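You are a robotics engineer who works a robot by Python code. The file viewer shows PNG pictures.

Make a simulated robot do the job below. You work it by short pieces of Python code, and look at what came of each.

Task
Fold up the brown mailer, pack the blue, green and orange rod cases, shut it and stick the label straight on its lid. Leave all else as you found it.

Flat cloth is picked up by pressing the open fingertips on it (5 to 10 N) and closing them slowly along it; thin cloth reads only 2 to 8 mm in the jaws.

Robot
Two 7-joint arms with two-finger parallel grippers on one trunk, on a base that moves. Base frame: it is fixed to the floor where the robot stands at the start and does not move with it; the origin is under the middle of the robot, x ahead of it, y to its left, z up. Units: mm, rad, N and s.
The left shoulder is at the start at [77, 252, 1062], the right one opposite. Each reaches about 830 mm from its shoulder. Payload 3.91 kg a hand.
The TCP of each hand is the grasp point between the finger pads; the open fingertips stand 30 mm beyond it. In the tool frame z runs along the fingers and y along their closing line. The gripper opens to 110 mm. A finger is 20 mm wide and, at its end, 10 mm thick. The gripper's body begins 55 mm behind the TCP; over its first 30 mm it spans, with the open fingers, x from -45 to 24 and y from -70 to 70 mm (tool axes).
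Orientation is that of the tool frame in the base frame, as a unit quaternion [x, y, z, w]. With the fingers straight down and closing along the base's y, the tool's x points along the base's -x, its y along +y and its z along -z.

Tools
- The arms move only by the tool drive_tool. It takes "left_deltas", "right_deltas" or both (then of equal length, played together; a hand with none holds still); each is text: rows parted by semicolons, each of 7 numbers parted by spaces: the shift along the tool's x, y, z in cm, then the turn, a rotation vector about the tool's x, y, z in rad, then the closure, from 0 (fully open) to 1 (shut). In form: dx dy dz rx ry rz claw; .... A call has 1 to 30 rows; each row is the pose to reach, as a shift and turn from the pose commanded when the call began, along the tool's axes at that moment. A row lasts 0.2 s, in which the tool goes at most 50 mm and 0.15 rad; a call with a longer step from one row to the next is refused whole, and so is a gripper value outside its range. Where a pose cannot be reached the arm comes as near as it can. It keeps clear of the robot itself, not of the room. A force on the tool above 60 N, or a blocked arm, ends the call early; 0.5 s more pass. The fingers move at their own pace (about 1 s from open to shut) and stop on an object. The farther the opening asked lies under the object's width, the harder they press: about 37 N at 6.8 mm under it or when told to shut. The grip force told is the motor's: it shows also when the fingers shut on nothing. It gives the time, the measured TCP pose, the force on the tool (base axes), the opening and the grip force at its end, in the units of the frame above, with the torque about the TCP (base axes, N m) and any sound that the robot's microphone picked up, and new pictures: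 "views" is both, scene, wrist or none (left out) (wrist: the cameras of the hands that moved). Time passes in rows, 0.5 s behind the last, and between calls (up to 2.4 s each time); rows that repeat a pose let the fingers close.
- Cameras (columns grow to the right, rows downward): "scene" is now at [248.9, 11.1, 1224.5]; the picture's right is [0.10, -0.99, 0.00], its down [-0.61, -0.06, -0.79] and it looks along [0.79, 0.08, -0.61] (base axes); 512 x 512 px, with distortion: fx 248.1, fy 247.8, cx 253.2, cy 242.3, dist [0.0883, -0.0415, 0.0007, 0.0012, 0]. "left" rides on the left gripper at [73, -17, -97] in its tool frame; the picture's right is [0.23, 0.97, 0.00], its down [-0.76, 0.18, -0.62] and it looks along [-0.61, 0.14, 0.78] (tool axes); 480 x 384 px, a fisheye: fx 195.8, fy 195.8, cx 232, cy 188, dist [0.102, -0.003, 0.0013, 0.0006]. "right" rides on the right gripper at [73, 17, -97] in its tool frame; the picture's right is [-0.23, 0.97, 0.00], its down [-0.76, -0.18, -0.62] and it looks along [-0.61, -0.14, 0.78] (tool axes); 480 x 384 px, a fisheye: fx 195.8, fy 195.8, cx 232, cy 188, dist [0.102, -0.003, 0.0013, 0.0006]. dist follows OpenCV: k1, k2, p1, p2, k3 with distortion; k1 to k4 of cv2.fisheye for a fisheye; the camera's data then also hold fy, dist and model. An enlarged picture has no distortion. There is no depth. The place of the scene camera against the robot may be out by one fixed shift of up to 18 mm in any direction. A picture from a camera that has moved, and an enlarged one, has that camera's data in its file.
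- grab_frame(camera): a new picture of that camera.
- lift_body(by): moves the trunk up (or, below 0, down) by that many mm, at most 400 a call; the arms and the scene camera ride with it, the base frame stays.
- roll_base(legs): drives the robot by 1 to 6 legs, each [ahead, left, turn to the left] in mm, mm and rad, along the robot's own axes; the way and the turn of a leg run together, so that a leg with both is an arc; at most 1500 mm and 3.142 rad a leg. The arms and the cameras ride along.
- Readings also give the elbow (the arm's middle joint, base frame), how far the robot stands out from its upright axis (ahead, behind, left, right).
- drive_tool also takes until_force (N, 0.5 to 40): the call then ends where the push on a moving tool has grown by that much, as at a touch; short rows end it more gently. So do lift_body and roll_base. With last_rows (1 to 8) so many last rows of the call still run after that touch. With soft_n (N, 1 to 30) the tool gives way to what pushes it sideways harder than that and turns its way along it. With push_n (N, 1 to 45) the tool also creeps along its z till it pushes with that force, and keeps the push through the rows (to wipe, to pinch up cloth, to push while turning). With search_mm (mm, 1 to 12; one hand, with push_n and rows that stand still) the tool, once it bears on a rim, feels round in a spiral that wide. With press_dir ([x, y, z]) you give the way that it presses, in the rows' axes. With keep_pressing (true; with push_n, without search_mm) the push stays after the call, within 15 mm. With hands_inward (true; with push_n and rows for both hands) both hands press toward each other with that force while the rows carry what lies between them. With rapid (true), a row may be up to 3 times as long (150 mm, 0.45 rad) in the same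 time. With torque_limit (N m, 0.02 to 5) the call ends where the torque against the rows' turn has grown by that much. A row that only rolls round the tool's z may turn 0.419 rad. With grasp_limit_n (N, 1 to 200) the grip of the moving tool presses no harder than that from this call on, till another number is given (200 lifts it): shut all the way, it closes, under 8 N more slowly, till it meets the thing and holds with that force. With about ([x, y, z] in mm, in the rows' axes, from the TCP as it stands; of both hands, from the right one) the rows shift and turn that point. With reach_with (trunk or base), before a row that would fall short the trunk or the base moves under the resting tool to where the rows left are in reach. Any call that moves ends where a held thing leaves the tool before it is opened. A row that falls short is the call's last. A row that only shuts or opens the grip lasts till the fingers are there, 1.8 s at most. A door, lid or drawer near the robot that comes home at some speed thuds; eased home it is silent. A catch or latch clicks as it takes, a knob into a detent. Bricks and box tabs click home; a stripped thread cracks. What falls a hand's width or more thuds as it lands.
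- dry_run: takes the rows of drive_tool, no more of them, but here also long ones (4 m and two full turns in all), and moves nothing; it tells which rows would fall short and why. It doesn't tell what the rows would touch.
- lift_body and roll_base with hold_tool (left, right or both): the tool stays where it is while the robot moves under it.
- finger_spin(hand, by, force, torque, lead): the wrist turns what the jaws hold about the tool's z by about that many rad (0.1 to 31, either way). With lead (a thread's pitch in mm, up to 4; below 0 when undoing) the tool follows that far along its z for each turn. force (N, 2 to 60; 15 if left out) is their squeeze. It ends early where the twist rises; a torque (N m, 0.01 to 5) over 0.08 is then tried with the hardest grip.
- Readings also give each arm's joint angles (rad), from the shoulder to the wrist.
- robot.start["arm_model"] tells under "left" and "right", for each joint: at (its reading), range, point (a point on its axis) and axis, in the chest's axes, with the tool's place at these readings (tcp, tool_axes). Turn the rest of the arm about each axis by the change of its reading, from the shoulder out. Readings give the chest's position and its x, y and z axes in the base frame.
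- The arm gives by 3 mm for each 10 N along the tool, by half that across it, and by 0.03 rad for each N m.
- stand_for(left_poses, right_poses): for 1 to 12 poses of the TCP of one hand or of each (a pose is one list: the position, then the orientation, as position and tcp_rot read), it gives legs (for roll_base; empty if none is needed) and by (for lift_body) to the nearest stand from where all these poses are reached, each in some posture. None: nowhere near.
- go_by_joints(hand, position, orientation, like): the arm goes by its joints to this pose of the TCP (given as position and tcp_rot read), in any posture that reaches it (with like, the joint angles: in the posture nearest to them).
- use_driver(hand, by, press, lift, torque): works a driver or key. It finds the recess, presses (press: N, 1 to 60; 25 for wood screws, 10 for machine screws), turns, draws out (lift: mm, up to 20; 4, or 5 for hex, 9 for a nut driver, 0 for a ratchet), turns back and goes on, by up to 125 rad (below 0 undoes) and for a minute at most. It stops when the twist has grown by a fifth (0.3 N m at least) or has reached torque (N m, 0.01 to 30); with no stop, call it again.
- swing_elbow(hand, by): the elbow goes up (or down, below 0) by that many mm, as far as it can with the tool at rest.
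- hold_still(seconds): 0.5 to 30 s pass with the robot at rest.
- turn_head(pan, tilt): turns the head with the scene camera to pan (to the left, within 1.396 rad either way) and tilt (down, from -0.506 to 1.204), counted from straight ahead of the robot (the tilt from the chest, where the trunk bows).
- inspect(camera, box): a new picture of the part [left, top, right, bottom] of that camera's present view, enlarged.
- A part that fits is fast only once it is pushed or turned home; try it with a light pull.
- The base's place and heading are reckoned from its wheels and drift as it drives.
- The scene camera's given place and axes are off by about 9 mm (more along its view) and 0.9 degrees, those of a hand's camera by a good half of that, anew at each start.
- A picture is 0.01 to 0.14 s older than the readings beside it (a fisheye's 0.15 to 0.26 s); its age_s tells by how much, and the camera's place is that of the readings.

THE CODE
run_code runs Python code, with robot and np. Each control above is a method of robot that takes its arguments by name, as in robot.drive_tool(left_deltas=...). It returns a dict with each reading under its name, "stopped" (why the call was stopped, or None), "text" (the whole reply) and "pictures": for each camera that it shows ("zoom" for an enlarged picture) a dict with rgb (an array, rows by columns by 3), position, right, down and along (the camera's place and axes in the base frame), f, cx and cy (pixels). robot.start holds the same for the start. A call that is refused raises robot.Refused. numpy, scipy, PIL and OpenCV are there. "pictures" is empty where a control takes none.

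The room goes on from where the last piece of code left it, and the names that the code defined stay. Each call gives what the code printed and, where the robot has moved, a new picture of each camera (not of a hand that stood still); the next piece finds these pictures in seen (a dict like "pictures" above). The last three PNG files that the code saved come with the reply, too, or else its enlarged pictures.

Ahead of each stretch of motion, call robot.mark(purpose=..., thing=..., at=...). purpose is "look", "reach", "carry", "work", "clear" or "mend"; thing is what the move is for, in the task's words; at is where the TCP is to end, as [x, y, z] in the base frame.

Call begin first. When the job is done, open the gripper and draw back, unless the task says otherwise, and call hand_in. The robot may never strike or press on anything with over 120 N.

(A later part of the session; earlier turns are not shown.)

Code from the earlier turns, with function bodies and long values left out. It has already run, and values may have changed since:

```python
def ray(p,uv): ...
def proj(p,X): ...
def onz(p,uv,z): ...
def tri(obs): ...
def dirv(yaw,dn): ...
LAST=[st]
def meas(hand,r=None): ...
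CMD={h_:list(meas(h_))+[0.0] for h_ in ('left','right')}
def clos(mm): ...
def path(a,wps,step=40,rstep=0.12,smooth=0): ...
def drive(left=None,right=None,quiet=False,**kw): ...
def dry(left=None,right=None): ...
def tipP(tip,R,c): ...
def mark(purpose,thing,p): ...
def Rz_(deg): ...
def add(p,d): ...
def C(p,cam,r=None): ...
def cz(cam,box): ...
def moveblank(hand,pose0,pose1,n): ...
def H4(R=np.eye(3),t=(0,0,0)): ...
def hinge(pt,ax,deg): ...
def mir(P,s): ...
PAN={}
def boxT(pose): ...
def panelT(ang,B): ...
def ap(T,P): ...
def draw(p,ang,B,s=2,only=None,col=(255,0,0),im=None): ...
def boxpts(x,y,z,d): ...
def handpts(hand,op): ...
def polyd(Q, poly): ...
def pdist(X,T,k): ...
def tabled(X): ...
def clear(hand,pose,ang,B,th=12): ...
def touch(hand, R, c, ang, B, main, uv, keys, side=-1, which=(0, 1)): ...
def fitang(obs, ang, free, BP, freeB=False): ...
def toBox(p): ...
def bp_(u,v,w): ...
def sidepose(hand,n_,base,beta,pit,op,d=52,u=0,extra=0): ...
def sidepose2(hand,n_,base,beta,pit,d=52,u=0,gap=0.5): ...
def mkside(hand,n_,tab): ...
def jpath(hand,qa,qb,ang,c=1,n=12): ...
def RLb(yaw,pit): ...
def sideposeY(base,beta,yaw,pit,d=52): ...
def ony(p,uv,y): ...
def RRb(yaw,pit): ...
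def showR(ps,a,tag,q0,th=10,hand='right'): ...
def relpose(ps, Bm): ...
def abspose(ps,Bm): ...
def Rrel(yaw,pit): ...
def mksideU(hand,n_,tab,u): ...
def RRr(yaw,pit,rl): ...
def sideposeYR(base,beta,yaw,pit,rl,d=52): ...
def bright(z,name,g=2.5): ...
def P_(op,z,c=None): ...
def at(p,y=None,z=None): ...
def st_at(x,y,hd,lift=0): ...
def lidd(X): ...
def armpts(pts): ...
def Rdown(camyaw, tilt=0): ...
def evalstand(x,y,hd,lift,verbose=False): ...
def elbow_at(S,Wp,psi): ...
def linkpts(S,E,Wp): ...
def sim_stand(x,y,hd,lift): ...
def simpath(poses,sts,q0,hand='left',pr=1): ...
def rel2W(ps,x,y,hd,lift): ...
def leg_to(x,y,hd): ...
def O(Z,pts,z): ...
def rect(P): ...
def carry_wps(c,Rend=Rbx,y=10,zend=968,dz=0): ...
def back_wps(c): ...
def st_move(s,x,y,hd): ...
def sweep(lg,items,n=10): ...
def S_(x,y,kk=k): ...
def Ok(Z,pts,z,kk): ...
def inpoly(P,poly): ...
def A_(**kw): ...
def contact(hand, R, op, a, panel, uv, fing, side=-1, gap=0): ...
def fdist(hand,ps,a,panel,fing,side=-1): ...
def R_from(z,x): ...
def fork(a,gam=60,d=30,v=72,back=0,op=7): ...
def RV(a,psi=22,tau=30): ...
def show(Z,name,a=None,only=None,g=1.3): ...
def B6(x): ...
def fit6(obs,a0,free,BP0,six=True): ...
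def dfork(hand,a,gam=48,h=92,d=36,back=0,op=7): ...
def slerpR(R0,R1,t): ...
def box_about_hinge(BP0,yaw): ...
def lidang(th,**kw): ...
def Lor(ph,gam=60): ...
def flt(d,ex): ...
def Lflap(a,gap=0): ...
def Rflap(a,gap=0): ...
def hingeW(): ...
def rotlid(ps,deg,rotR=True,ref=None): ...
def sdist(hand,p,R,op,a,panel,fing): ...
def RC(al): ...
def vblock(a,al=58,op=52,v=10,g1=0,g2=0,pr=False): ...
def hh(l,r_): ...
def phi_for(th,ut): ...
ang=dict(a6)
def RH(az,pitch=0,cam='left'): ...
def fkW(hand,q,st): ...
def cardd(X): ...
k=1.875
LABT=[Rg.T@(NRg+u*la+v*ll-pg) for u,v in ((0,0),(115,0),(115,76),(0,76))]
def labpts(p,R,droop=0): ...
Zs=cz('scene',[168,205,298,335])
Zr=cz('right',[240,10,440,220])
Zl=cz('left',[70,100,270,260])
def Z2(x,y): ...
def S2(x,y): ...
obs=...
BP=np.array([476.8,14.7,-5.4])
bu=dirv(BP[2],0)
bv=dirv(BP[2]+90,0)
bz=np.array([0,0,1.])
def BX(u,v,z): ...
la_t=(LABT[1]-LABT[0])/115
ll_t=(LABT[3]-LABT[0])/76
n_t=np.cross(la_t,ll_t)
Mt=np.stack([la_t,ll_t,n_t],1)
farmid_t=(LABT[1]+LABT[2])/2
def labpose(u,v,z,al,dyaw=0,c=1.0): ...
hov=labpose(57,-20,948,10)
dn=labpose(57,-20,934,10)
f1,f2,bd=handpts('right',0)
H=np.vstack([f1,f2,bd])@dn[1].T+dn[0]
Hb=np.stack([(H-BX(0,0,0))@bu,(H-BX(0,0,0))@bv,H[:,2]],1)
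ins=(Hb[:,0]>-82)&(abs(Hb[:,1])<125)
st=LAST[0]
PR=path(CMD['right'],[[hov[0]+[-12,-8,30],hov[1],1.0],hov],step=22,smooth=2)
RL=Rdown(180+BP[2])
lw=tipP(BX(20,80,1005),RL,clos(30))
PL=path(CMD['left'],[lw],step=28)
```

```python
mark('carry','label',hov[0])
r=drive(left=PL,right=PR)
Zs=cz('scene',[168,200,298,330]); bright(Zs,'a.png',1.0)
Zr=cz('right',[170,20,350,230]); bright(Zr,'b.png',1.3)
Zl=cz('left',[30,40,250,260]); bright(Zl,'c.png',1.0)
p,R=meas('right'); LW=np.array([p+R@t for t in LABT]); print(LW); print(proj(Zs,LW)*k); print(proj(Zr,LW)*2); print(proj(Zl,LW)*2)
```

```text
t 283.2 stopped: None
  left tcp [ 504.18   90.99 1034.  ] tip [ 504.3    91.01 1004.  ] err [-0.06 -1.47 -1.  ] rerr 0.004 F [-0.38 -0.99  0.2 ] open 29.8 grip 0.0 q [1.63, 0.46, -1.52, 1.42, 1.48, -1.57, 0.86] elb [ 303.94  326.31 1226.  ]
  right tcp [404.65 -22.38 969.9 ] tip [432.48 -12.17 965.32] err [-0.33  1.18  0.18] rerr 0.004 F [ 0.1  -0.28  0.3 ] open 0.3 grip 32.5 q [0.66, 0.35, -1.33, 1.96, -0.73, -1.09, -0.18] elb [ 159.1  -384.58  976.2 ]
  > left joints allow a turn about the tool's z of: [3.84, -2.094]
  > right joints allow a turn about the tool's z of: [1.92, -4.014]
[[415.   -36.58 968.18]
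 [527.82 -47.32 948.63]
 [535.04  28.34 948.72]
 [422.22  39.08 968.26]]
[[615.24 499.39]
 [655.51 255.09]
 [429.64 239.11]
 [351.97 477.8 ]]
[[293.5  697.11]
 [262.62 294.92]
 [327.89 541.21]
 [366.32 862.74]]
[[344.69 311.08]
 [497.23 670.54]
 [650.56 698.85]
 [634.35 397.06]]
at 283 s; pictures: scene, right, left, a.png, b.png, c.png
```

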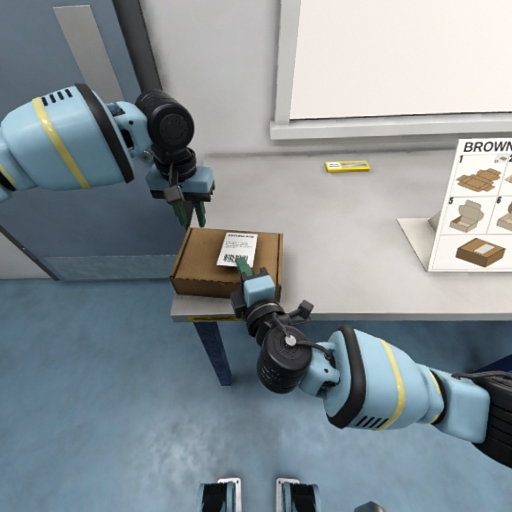

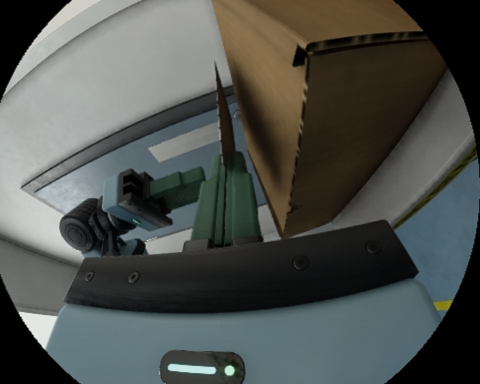

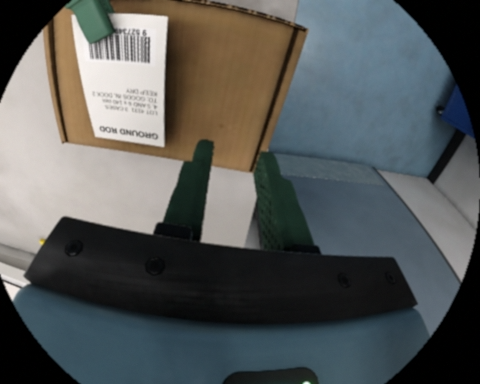

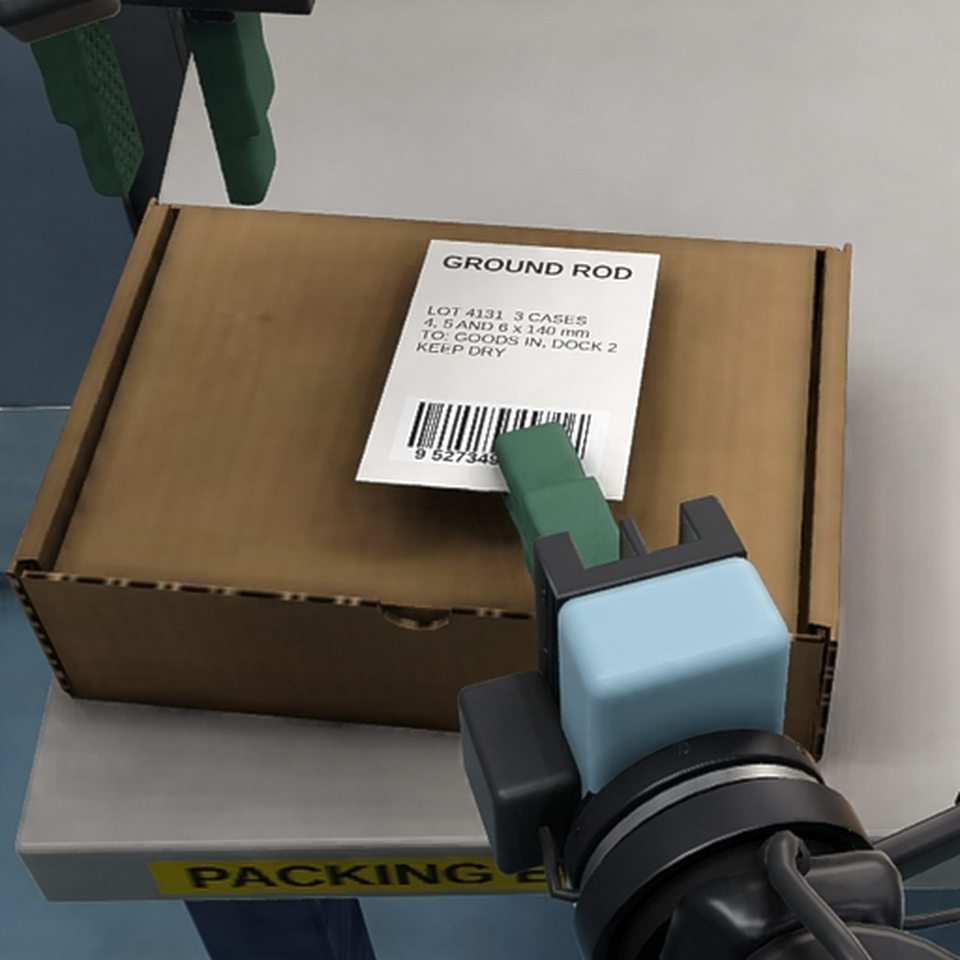

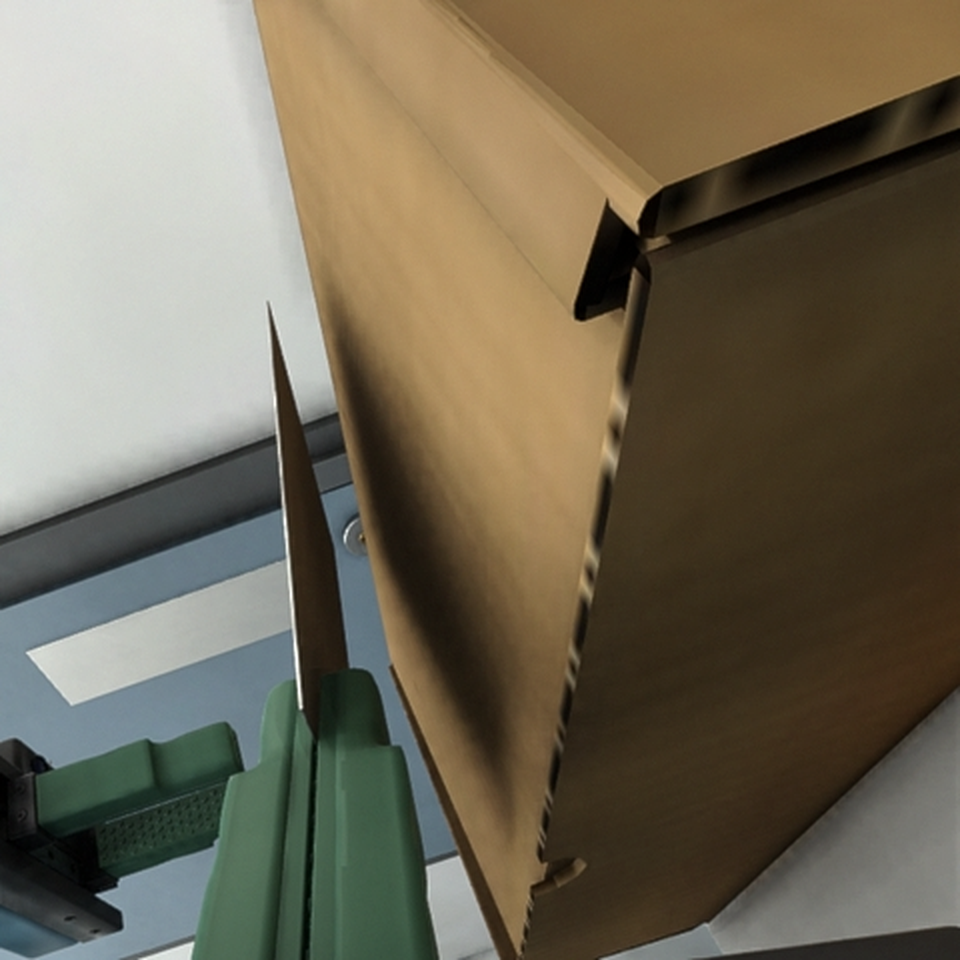

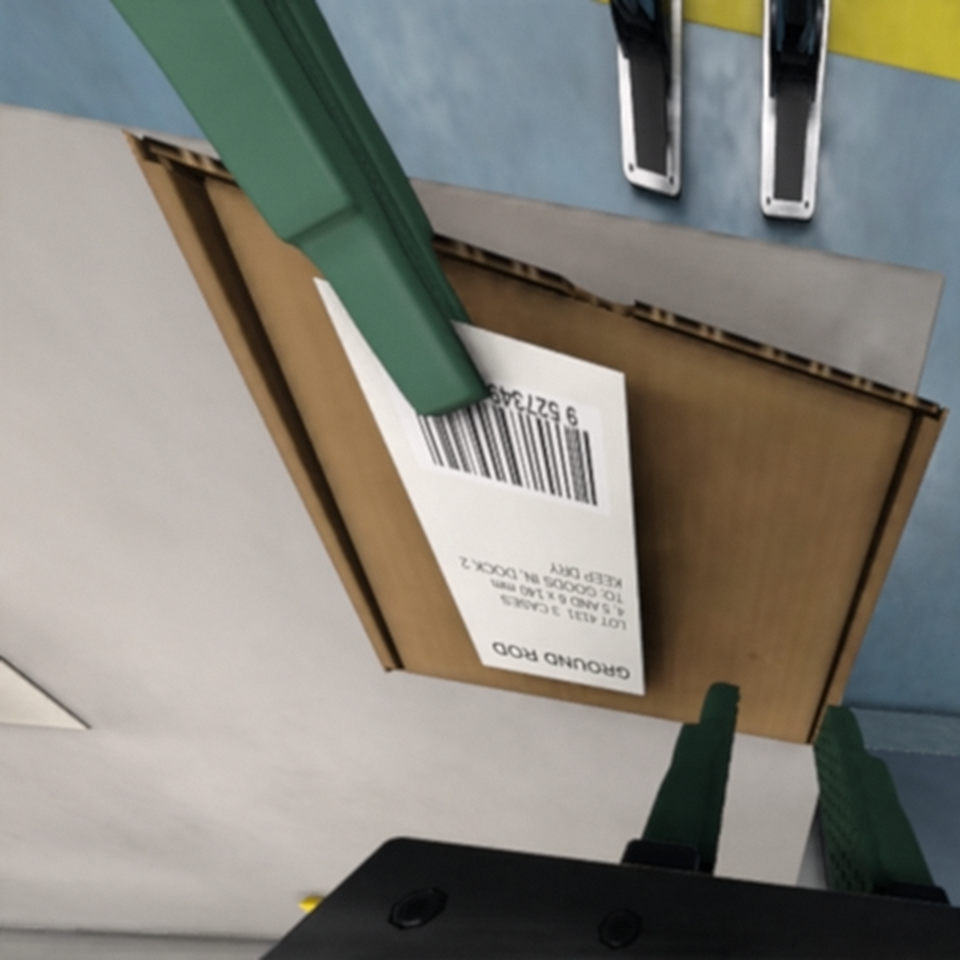

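```python
def yawu(a,b): d=b-a; return np.degrees(np.arctan2(d[1],d[0]))
def yawv(a,b): d=b-a; return np.degrees(np.arctan2(-d[0],d[1]))
def rep(Z,kk,lab,box,zl):
    L=np.array([onz(Z,np.array(q)[None]/kk,z)[0] for q,z in zip(lab,zl)])
    Bx=np.array([onz(Z,np.array(q)[None]/kk,937)[0] for q in box])
    print('label',L.round(1).tolist()); print('box',Bx.round(1).tolist())
    ly=[yawu(L[0],L[1]),yawu(L[3],L[2]),yawv(L[0],L[3]),yawv(L[1],L[2])]
    by=[yawu(Bx[0],Bx[1]),yawu(Bx[3],Bx[2]),yawv(Bx[0],Bx[3]),yawv(Bx[1],Bx[2])]
    print('label yaw',np.round(ly,2),np.mean(ly).round(2),'box yaw',np.round(by,2),np.mean(by).round(2))
    c=Bx.mean(0); print('label uv',np.stack([(L-c)@bu,(L-c)@bv],1).round(1).tolist(),'c',c)
zl=LW[:,2]
rep(Zs,k,[(623,500),(659,254),(431,239),(356,480)],[(836,642),(851,245),(154,200),(6,574)],zl)
rep(Zl,2,[(314,277),(483,665),(645,694),(624,373)],[(123,129),(385,672),(812,745),(948,409)],zl)
for a_,b_,c_ in (((623,500),(314,277),(301,711)),((659,254),(483,665),(268,301)),((431,239),(645,694),(335,549))):
    print(tri([(Zs,S2(*a_)),(Zl,Z2(*b_)),(Zr,Z2(*c_))]))
```

```text
label [[414.8, -38.8, 968.2], [528.3, -48.5, 948.6], [535.1, 27.9, 948.7], [421.4, 37.8, 968.3]]
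box [[387.7, -99.5, 937.0], [543.4, -113.8, 937.0], [565.1, 129.2, 937.0], [409.5, 144.5, 937.0]]
label yaw [-4.88 -5.   -4.96 -5.07] -4.98 box yaw [-5.25 -5.62 -5.11 -5.11] -5.27
label uv [[-56.3, -59.4], [57.6, -58.4], [57.2, 18.3], [-56.9, 17.5]] c [476.42  15.09 937.  ]
label [[409.9, -41.0, 968.2], [525.6, -53.3, 948.6], [532.5, 25.7, 948.7], [417.6, 36.7, 968.3]]
box [[384.6, -99.8, 937.0], [541.9, -116.3, 937.0], [562.9, 122.8, 937.0], [409.0, 144.3, 937.0]]
label yaw [-6.1  -5.48 -5.66 -4.98] -5.55 box yaw [-5.97 -7.92 -5.71 -5.03] -6.16
label uv [[-59.4, -59.6], [57.0, -61.0], [56.4, 18.3], [-59.0, 18.5]] c [474.61  12.76 937.  ]
(array([411.26, -38.74, 969.46]), [2.1, 1.4, 2.2])
(array([524.36, -48.92, 950.49]), [1.7, 2.4, 3.0])
(array([532.09,  27.5 , 949.15]), [1.9, 1.6, 2.6])
at 283 s; pictures: none, as the robot has not moved
```

```python
def onu(Z,px,u):
    d=ray(Z,np.array(px)[None]/2.)[0]; o=Z['position']; t=(u-(o-BX(0,0,0))@bu)/(d@bu); X=o+t*d; return np.array([(X-BX(0,0,0))@bu,(X-BX(0,0,0))@bv,X[2]]).round(1)
print('cam',Zr['position'])
for px in [(253,0),(290,180),(322,330),(345,450),(368,560),(391,664)]: print('back edge',onu(Zr,px,77))
for px in [(268,301),(335,549)]: print('label far',onu(Zr,px,57))
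for px in [(640,275),(618,420),(590,580),(560,740),(540,860)]: print('front top',onu(Zr,px,-81))
print(tri([(Zs,S2(266,318)),(Zl,Z2(753,658))]))
print(tri([(Zs,S2(179,210)),(Zl,Z2(806,742))]))
print(tri([(Zs,S2(815,251)),(Zl,Z2(402,670))]))
```

```text
cam [ 341.11 -117.42  961.11]
back edge [ 77.  -96.5 934.1]
back edge [ 77.  -67.6 934.1]
back edge [ 77.  -33.6 933.8]
back edge [ 77.    4.2 934.3]
back edge [ 77.   53.  934.1]
back edge [ 77.  120.6 933.4]
label far [ 57.  -55.1 947.7]
label far [ 57.   23.5 947.1]
front top [ -81.  -117.7  935.7]
front top [ -81.  -108.   935.4]
front top [-81.  -91.4 935.2]
front top [-81.  -61.2 935.1]
front top [-81.  -14.8 934.5]
(array([510.78,  81.45, 936.65]), [0.5, 0.5])
(array([561.17, 119.27, 936.37]), [0.6, 0.6])
(array([ 536.29, -101.02,  942.14]), [0.4, 0.4])
at 283 s; pictures: none, as the robot has not moved
```

```python
dn=labpose(57,-20,933.6,10,dyaw=-0.3)
dn[0]=dn[0]-np.array([-0.33,1.18,0.18])*0   # keep the same offset as in the hover pose
a=CMD['right']
fr=np.array([0.25,0.5,0.7,0.85,0.95,1.0])
PR=[[a[0]+f*(dn[0]-a[0]),slerpR(a[1],dn[1],f),1.0] for f in fr]
lp=tipP(BX(44,-20,955),RL,clos(32))
PL=path(CMD['left'],[tipP(BX(38,5,985),RL,clos(32)),lp],step=22,smooth=2)
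print(len(PL))
dry(left=PL,right=PR)
mark('carry','label',dn[0])
r=drive(left=PL,right=PR)
Zs=cz('scene',[168,200,298,330]); bright(Zs,'a.png',1.0)
Zr=cz('right',[170,20,350,230]); bright(Zr,'b.png',1.3)
Zl=cz('left',[110,0,350,240]); bright(Zl,'c.png',1.0)
```

```text
6
DRY: every row is in reach
t 285.1 stopped: None
  left tcp [519.72  -9.02 983.6 ] tip [519.66  -9.03 953.6 ] err [ 0.99  0.33 -1.4 ] rerr 0.002 F [-0.87  0.64 -0.5 ] open 31.9 grip 0.0 q [1.56, 0.15, -1.56, 1.12, 1.43, -1.49, 0.87] elb [ 323.37  226.11 1199.  ]
  right tcp [405.04 -22.87 955.6 ] tip [432.88 -12.66 951.02] err [0.13 0.02 0.28] rerr 0.006 F [ 0.03 -0.09  0.9 ] open 0.3 grip 32.2 q [0.64, 0.35, -1.33, 1.92, -0.76, -1.07, -0.15] elb [ 153.79 -382.26  971.6 ]
  > left joints allow a turn about the tool's z of: [3.84, -2.094]
  > right joints allow a turn about the tool's z of: [2.094, -4.014]
at 285 s; pictures: scene, right, left, a.png, b.png, c.png
```

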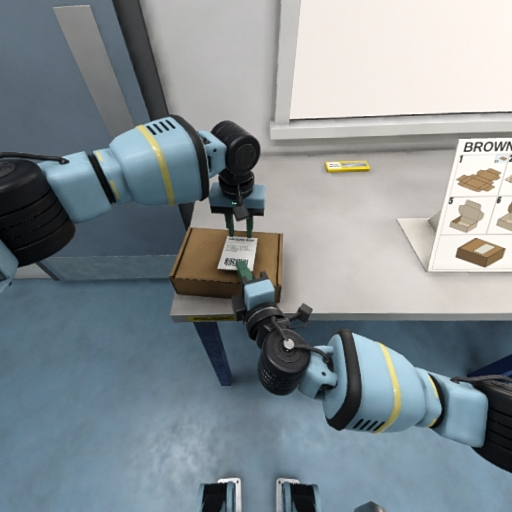

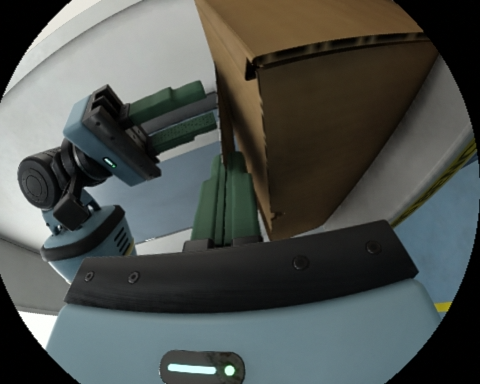

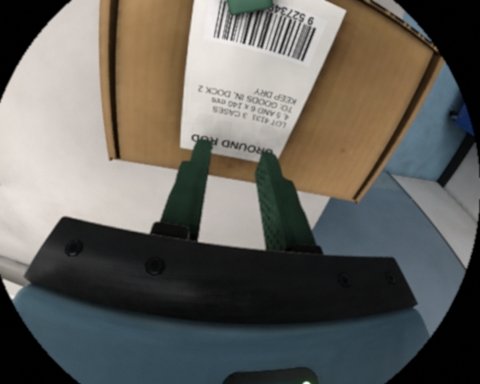

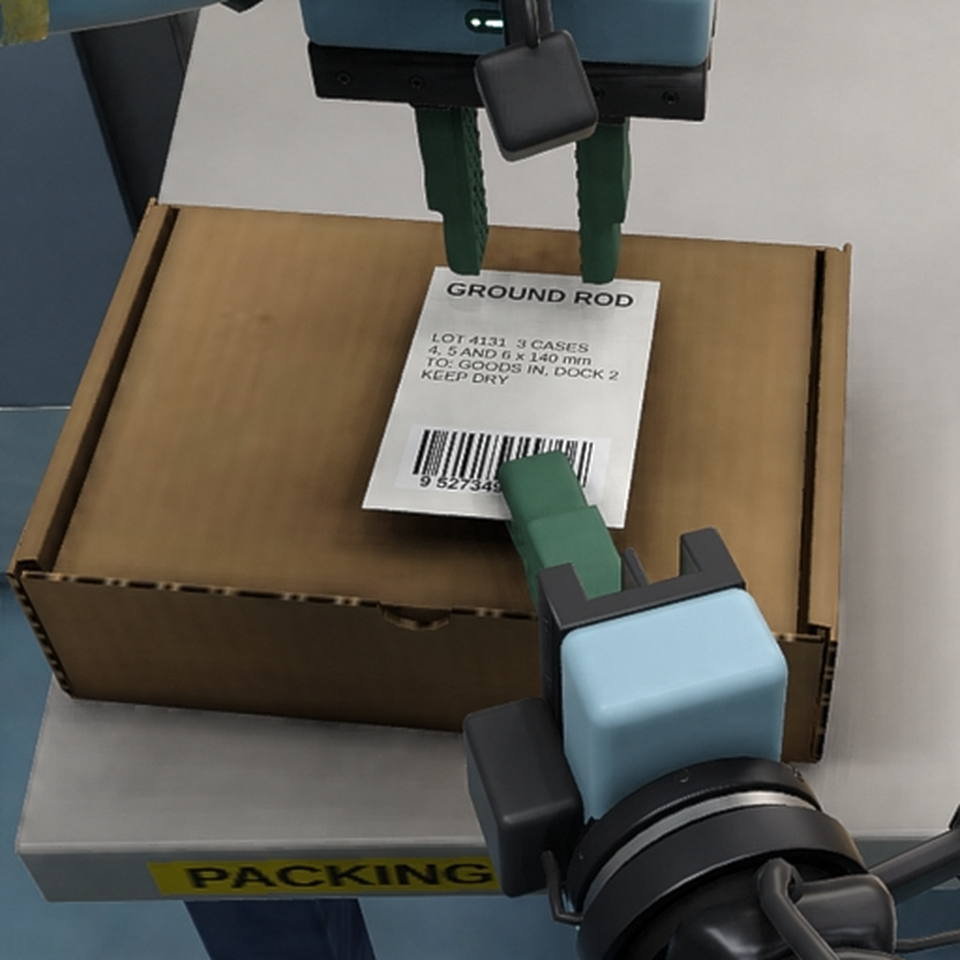

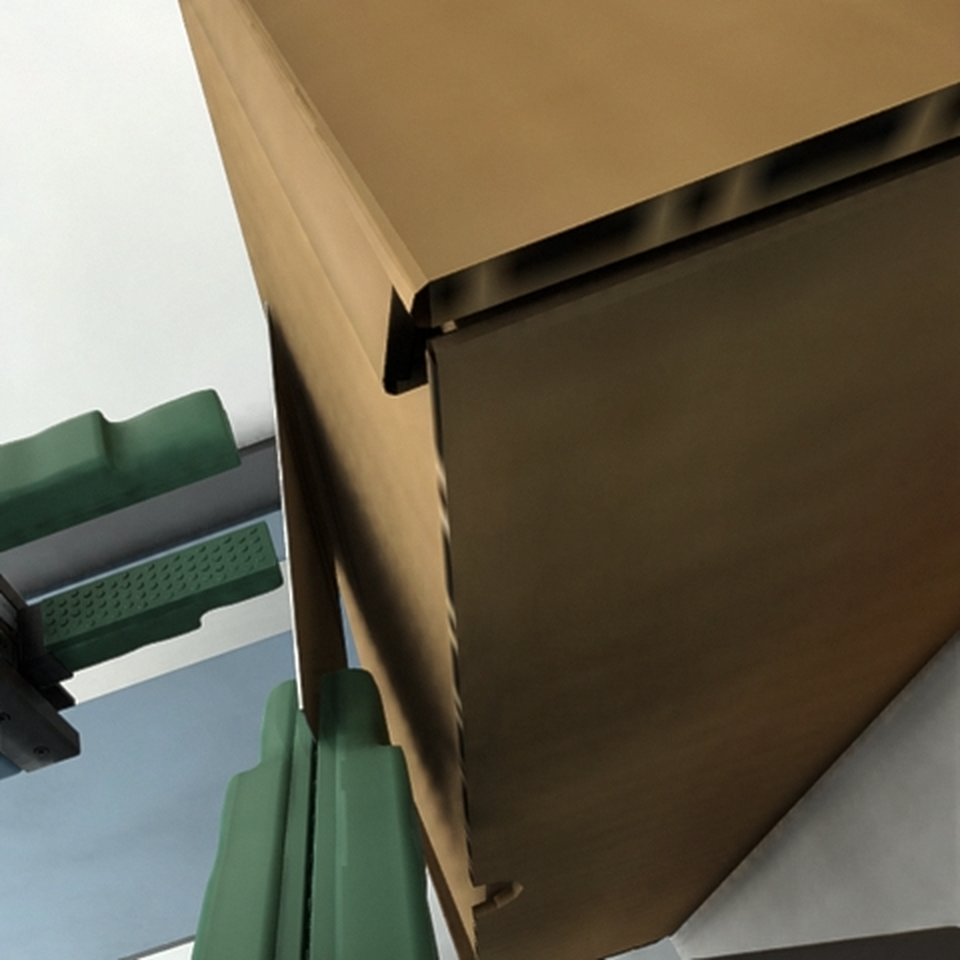

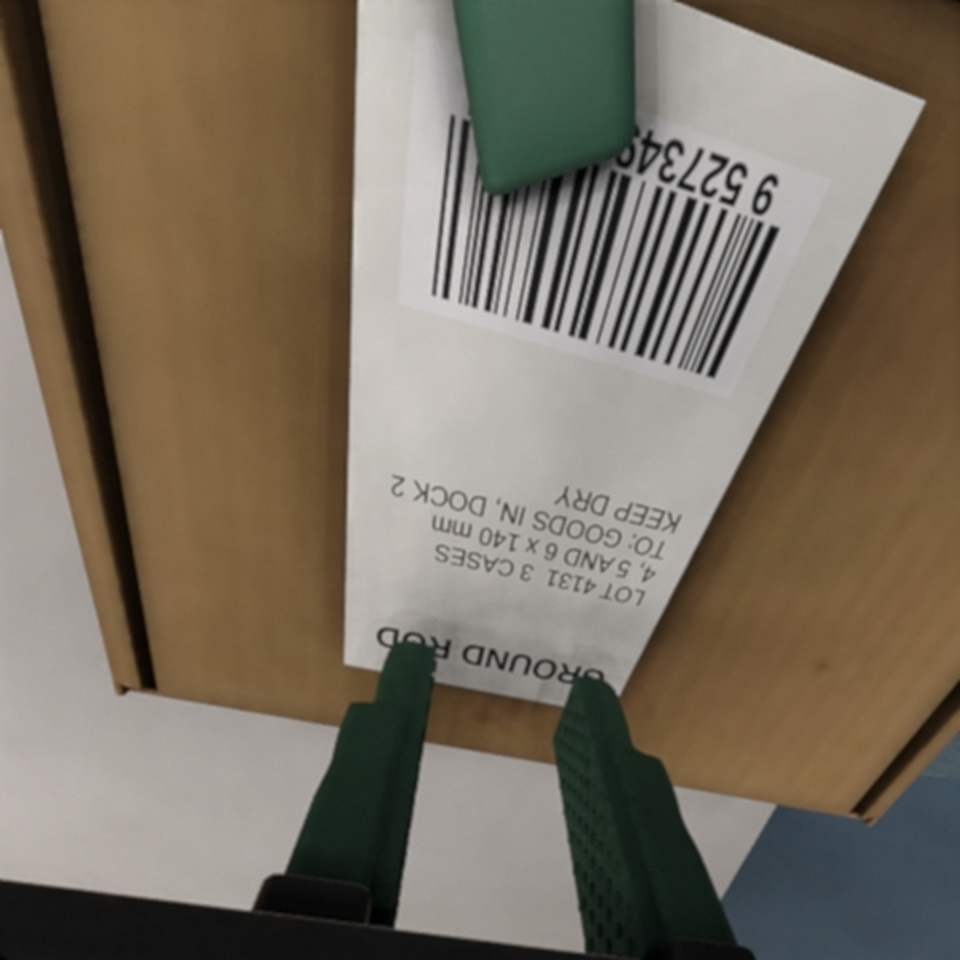

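```python
a=CMD['left']
zs=[950,945,941,938.5,936.5,935,933.5,932,930.5,929]
PL=[tipP(BX(43,-20,z),RL,clos(32)) for z in zs]
mark('work','label',PL[-3][0])
r=drive(left=PL,until_force=5)
print([l for l in r['text'].split('\n') if 'force' in l or 'sound' in l])
Zs=cz('scene',[168,200,298,330]); bright(Zs,'a.png',1.0)
Zr=cz('right',[170,20,350,230]); bright(Zr,'b.png',1.3)
Zl=cz('left',[110,0,350,240]); bright(Zl,'c.png',1.0)
```

```text
t 286.8 stopped: stopped in row 6 (left hand): the force on the tool changed by as much as was asked; the commanded pose now lies on the row's line, as far along as the tool got
  left tcp [517.72  -8.79 969.2 ] tip [517.66  -8.8  939.2 ] err [-0.01  0.47 10.2 ] rerr 0.002 F [0.88 0.21 1.2 ] open 31.9 grip 0.0 q [1.53, 0.15, -1.56, 1.12, 1.41, -1.48, 0.87] elb [ 320.85  223.39 1194.2 ]
  right tcp [404.91 -22.81 955.4 ] tip [432.75 -12.61 950.82] err [0.   0.08 0.08] rerr 0.006 F [0.41 0.04 0.4 ] open 0.3 grip 32.8 q [0.64, 0.35, -1.33, 1.92, -0.76, -1.07, -0.15] elb [ 155.4  -385.82  971.8 ]
  > left joints allow a turn about the tool's z of: [3.84, -2.094]
  > stopped in row 6 (left hand): the force on the tool changed by as much as was asked; the commanded pose now lies on the row's line, as far along as the tool got
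['left_force: [0.9, -0.1, 1.2]', 'left_gripper_force: 0.0', 'right_force: [0.4, -0.1, 0.4]', 'right_gripper_force: 32.8', "stopped in row 6 (left hand): the force on the tool changed by as much as was asked; the commanded pose now lies on the row's line, as far along as the tool got"]
at 287 s; pictures: scene, left, a.png, b.png, c.png
```

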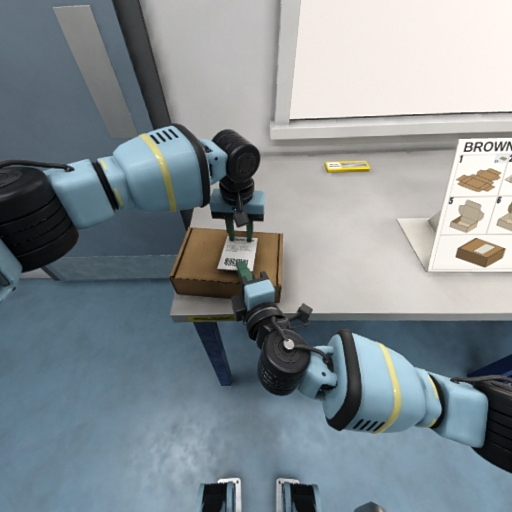

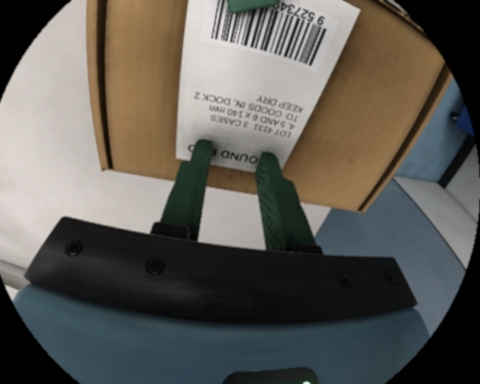

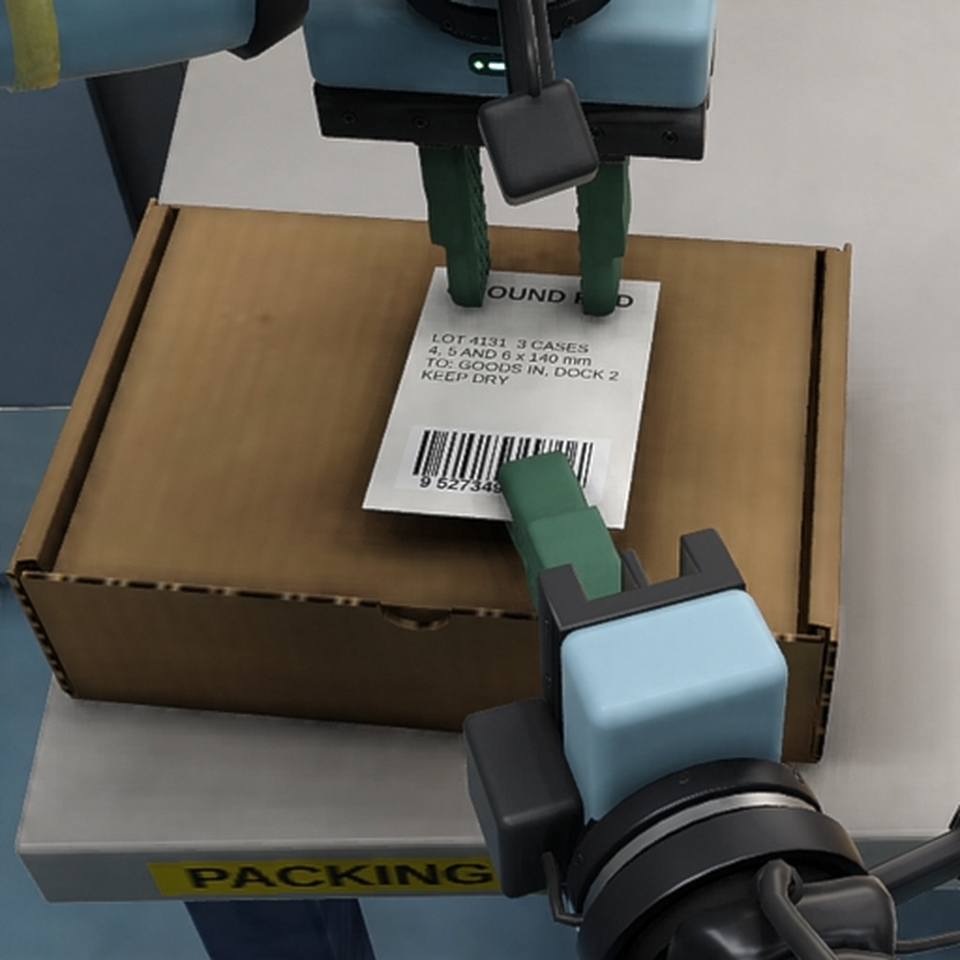

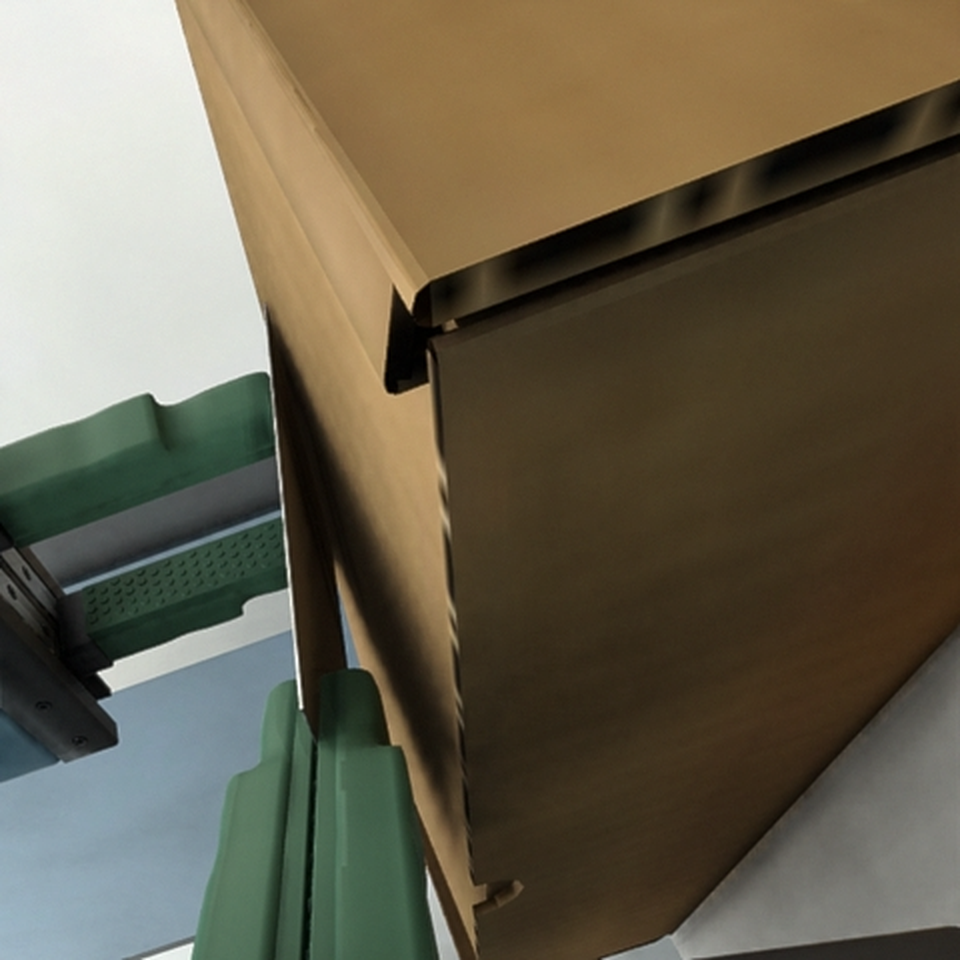

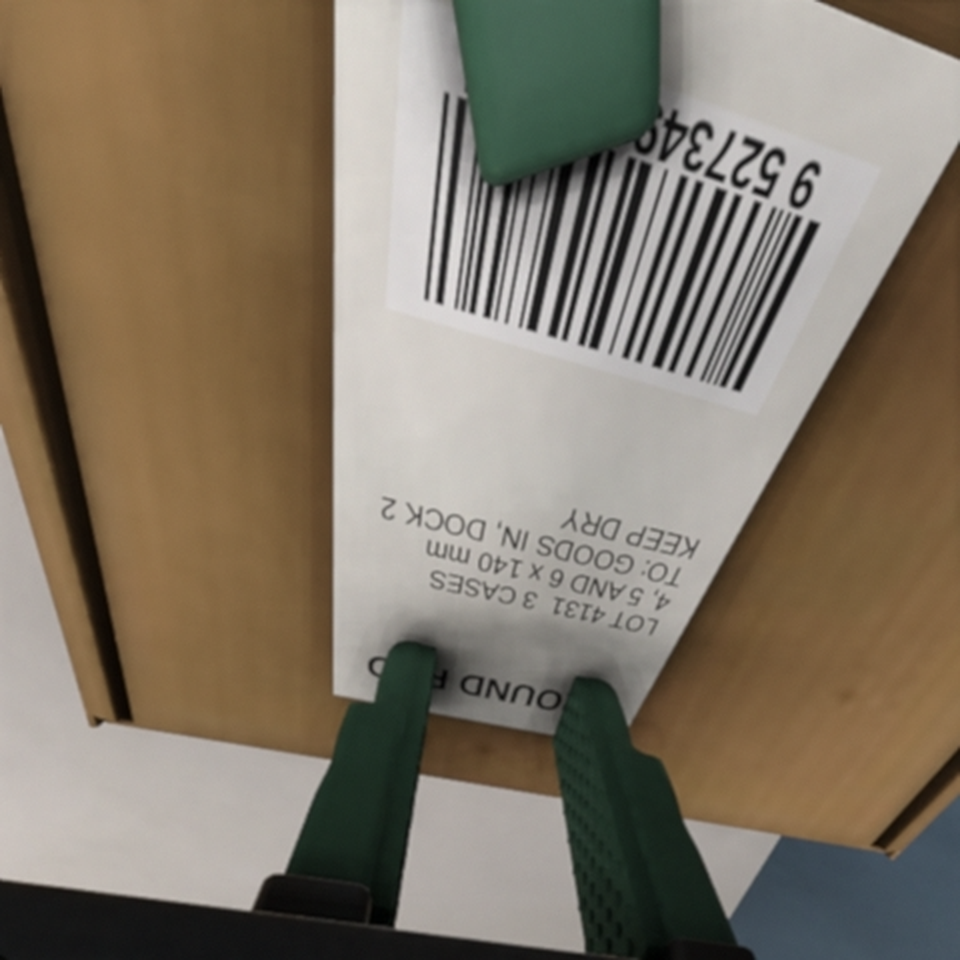

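```python
a=CMD['left']
mark('work','label',a[0])
r=drive(left=[[a[0],a[1],a[2]]]*4,push_n=4,keep_pressing=True)
print([l for l in r['text'].split('\n') if 'force' in l or 'sound' in l or 'push' in l])
Zr=cz('right',[170,20,350,230]); bright(Zr,'b.png',1.3)
```

```text
t 287.8 stopped: None
  left tcp [517.72  -8.79 969.1 ] tip [517.6   -8.81 939.1 ] err [ 0.   0.  -0.1] rerr 0.003 F [-0.54  0.02  5.3 ] open 31.9 grip 0.1 q [1.53, 0.15, -1.56, 1.12, 1.41, -1.48, 0.87] elb [ 320.85  223.39 1194.2 ]
  right tcp [404.95 -22.91 955.4 ] tip [432.78 -12.7  950.82] err [ 0.03 -0.01  0.08] rerr 0.006 F [0.6  0.11 0.8 ] open 0.3 grip 33.2 q [0.64, 0.35, -1.33, 1.92, -0.76, -1.07, -0.15] elb [ 155.68 -385.72  972.8 ]
  > left joints allow a turn about the tool's z of: [3.84, -2.094]
['left_force: [-0.5, 0.2, 5.3]', 'left_mean force: [-0.05, 0.46, 3.56]', 'left_gripper_force: 0.1', 'right_force: [0.6, -0.1, 0.8]', 'right_mean force: [0.27, -0.3, 0.29]', 'right_gripper_force: 33.2']
at 288 s; pictures: scene, b.png
```

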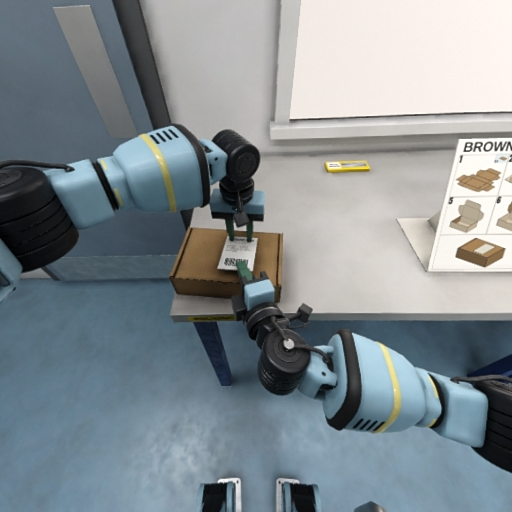

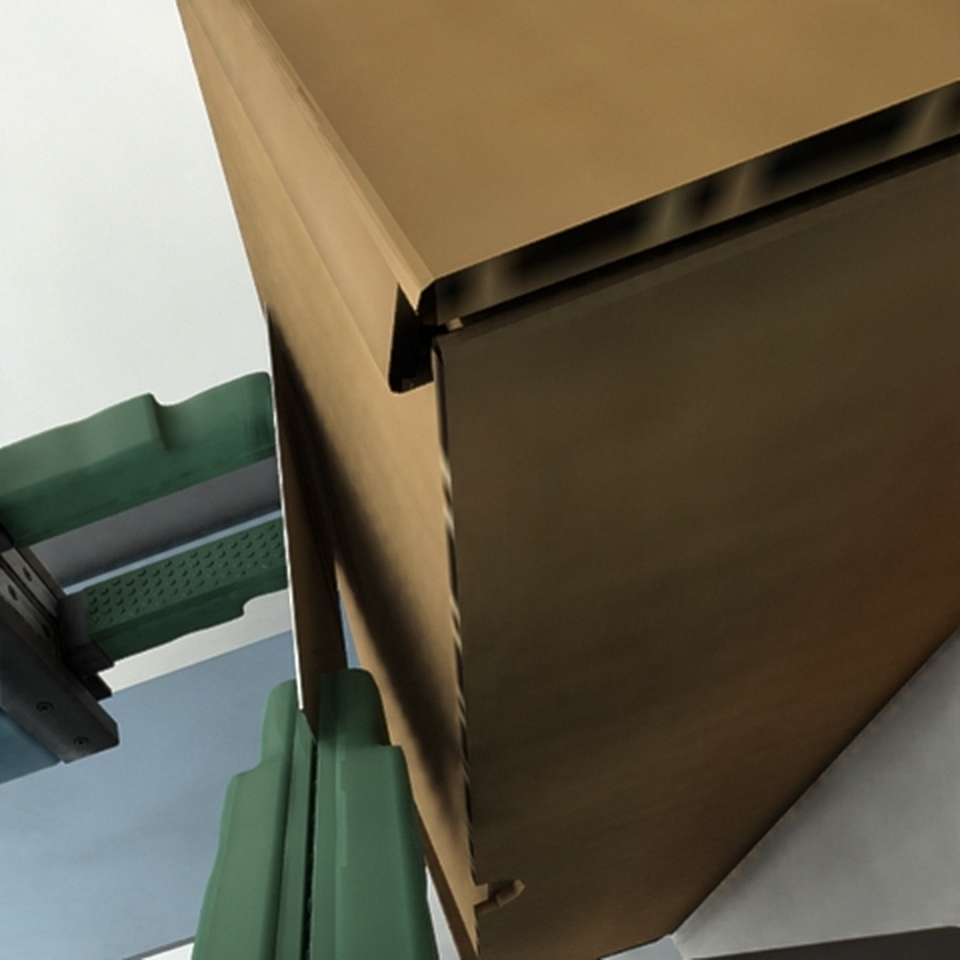

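```python
a=CMD['right']
c7=clos(7)
ds=[(0,0),(4,0.5),(10,1.2),(16,2),(22,2.8),(28,3.6),(36,4.8),(46,6.5)]
PR=[[a[0]-d*bu+[0,0,h],a[1],c7] for d,h in ds]
mark('clear','label',PR[-1][0])
r=drive(right=PR,until_force=5)
print([l for l in r['text'].split('\n') if 'force' in l or 'sound' in l or 'push' in l])
Zs=cz('scene',[168,200,298,330]); bright(Zs,'a.png',1.0)
Zr=cz('right',[170,20,350,230]); bright(Zr,'b.png',1.3)
Zl=cz('left',[110,0,350,240]); bright(Zl,'c.png',1.0)
```

```text
t 290.6 stopped: None
  left tcp [517.85 -10.02 964.9 ] tip [517.79 -10.09 934.9 ] err [ 0.05 -1.23 -2.61] rerr 0.003 F [-0.26  0.44  4.9 ] open 31.9 grip 0.0 q [1.52, 0.15, -1.56, 1.12, 1.41, -1.47, 0.87] elb [ 319.02  222.29 1193.4 ]
  right tcp [357.74 -18.06 961.5 ] tip [385.58  -7.85 956.92] err [-1.37  0.51 -0.32] rerr 0.006 F [-0.44 -0.26 -0.3 ] open 8.1 grip 0.0 q [0.56, 0.34, -1.37, 2.02, -0.83, -1.15, -0.2] elb [ 134.76 -385.24  962.6 ]
  > right joints allow a turn about the tool's z of: [1.745, -4.014]
['left_force: [-0.1, 0.5, 4.9]', 'left_gripper_force: 0.0', 'right_force: [-0.5, -0.1, -0.3]', 'right_gripper_force: 0.0']
at 291 s; pictures: scene, right, left, a.png, b.png, c.png
```

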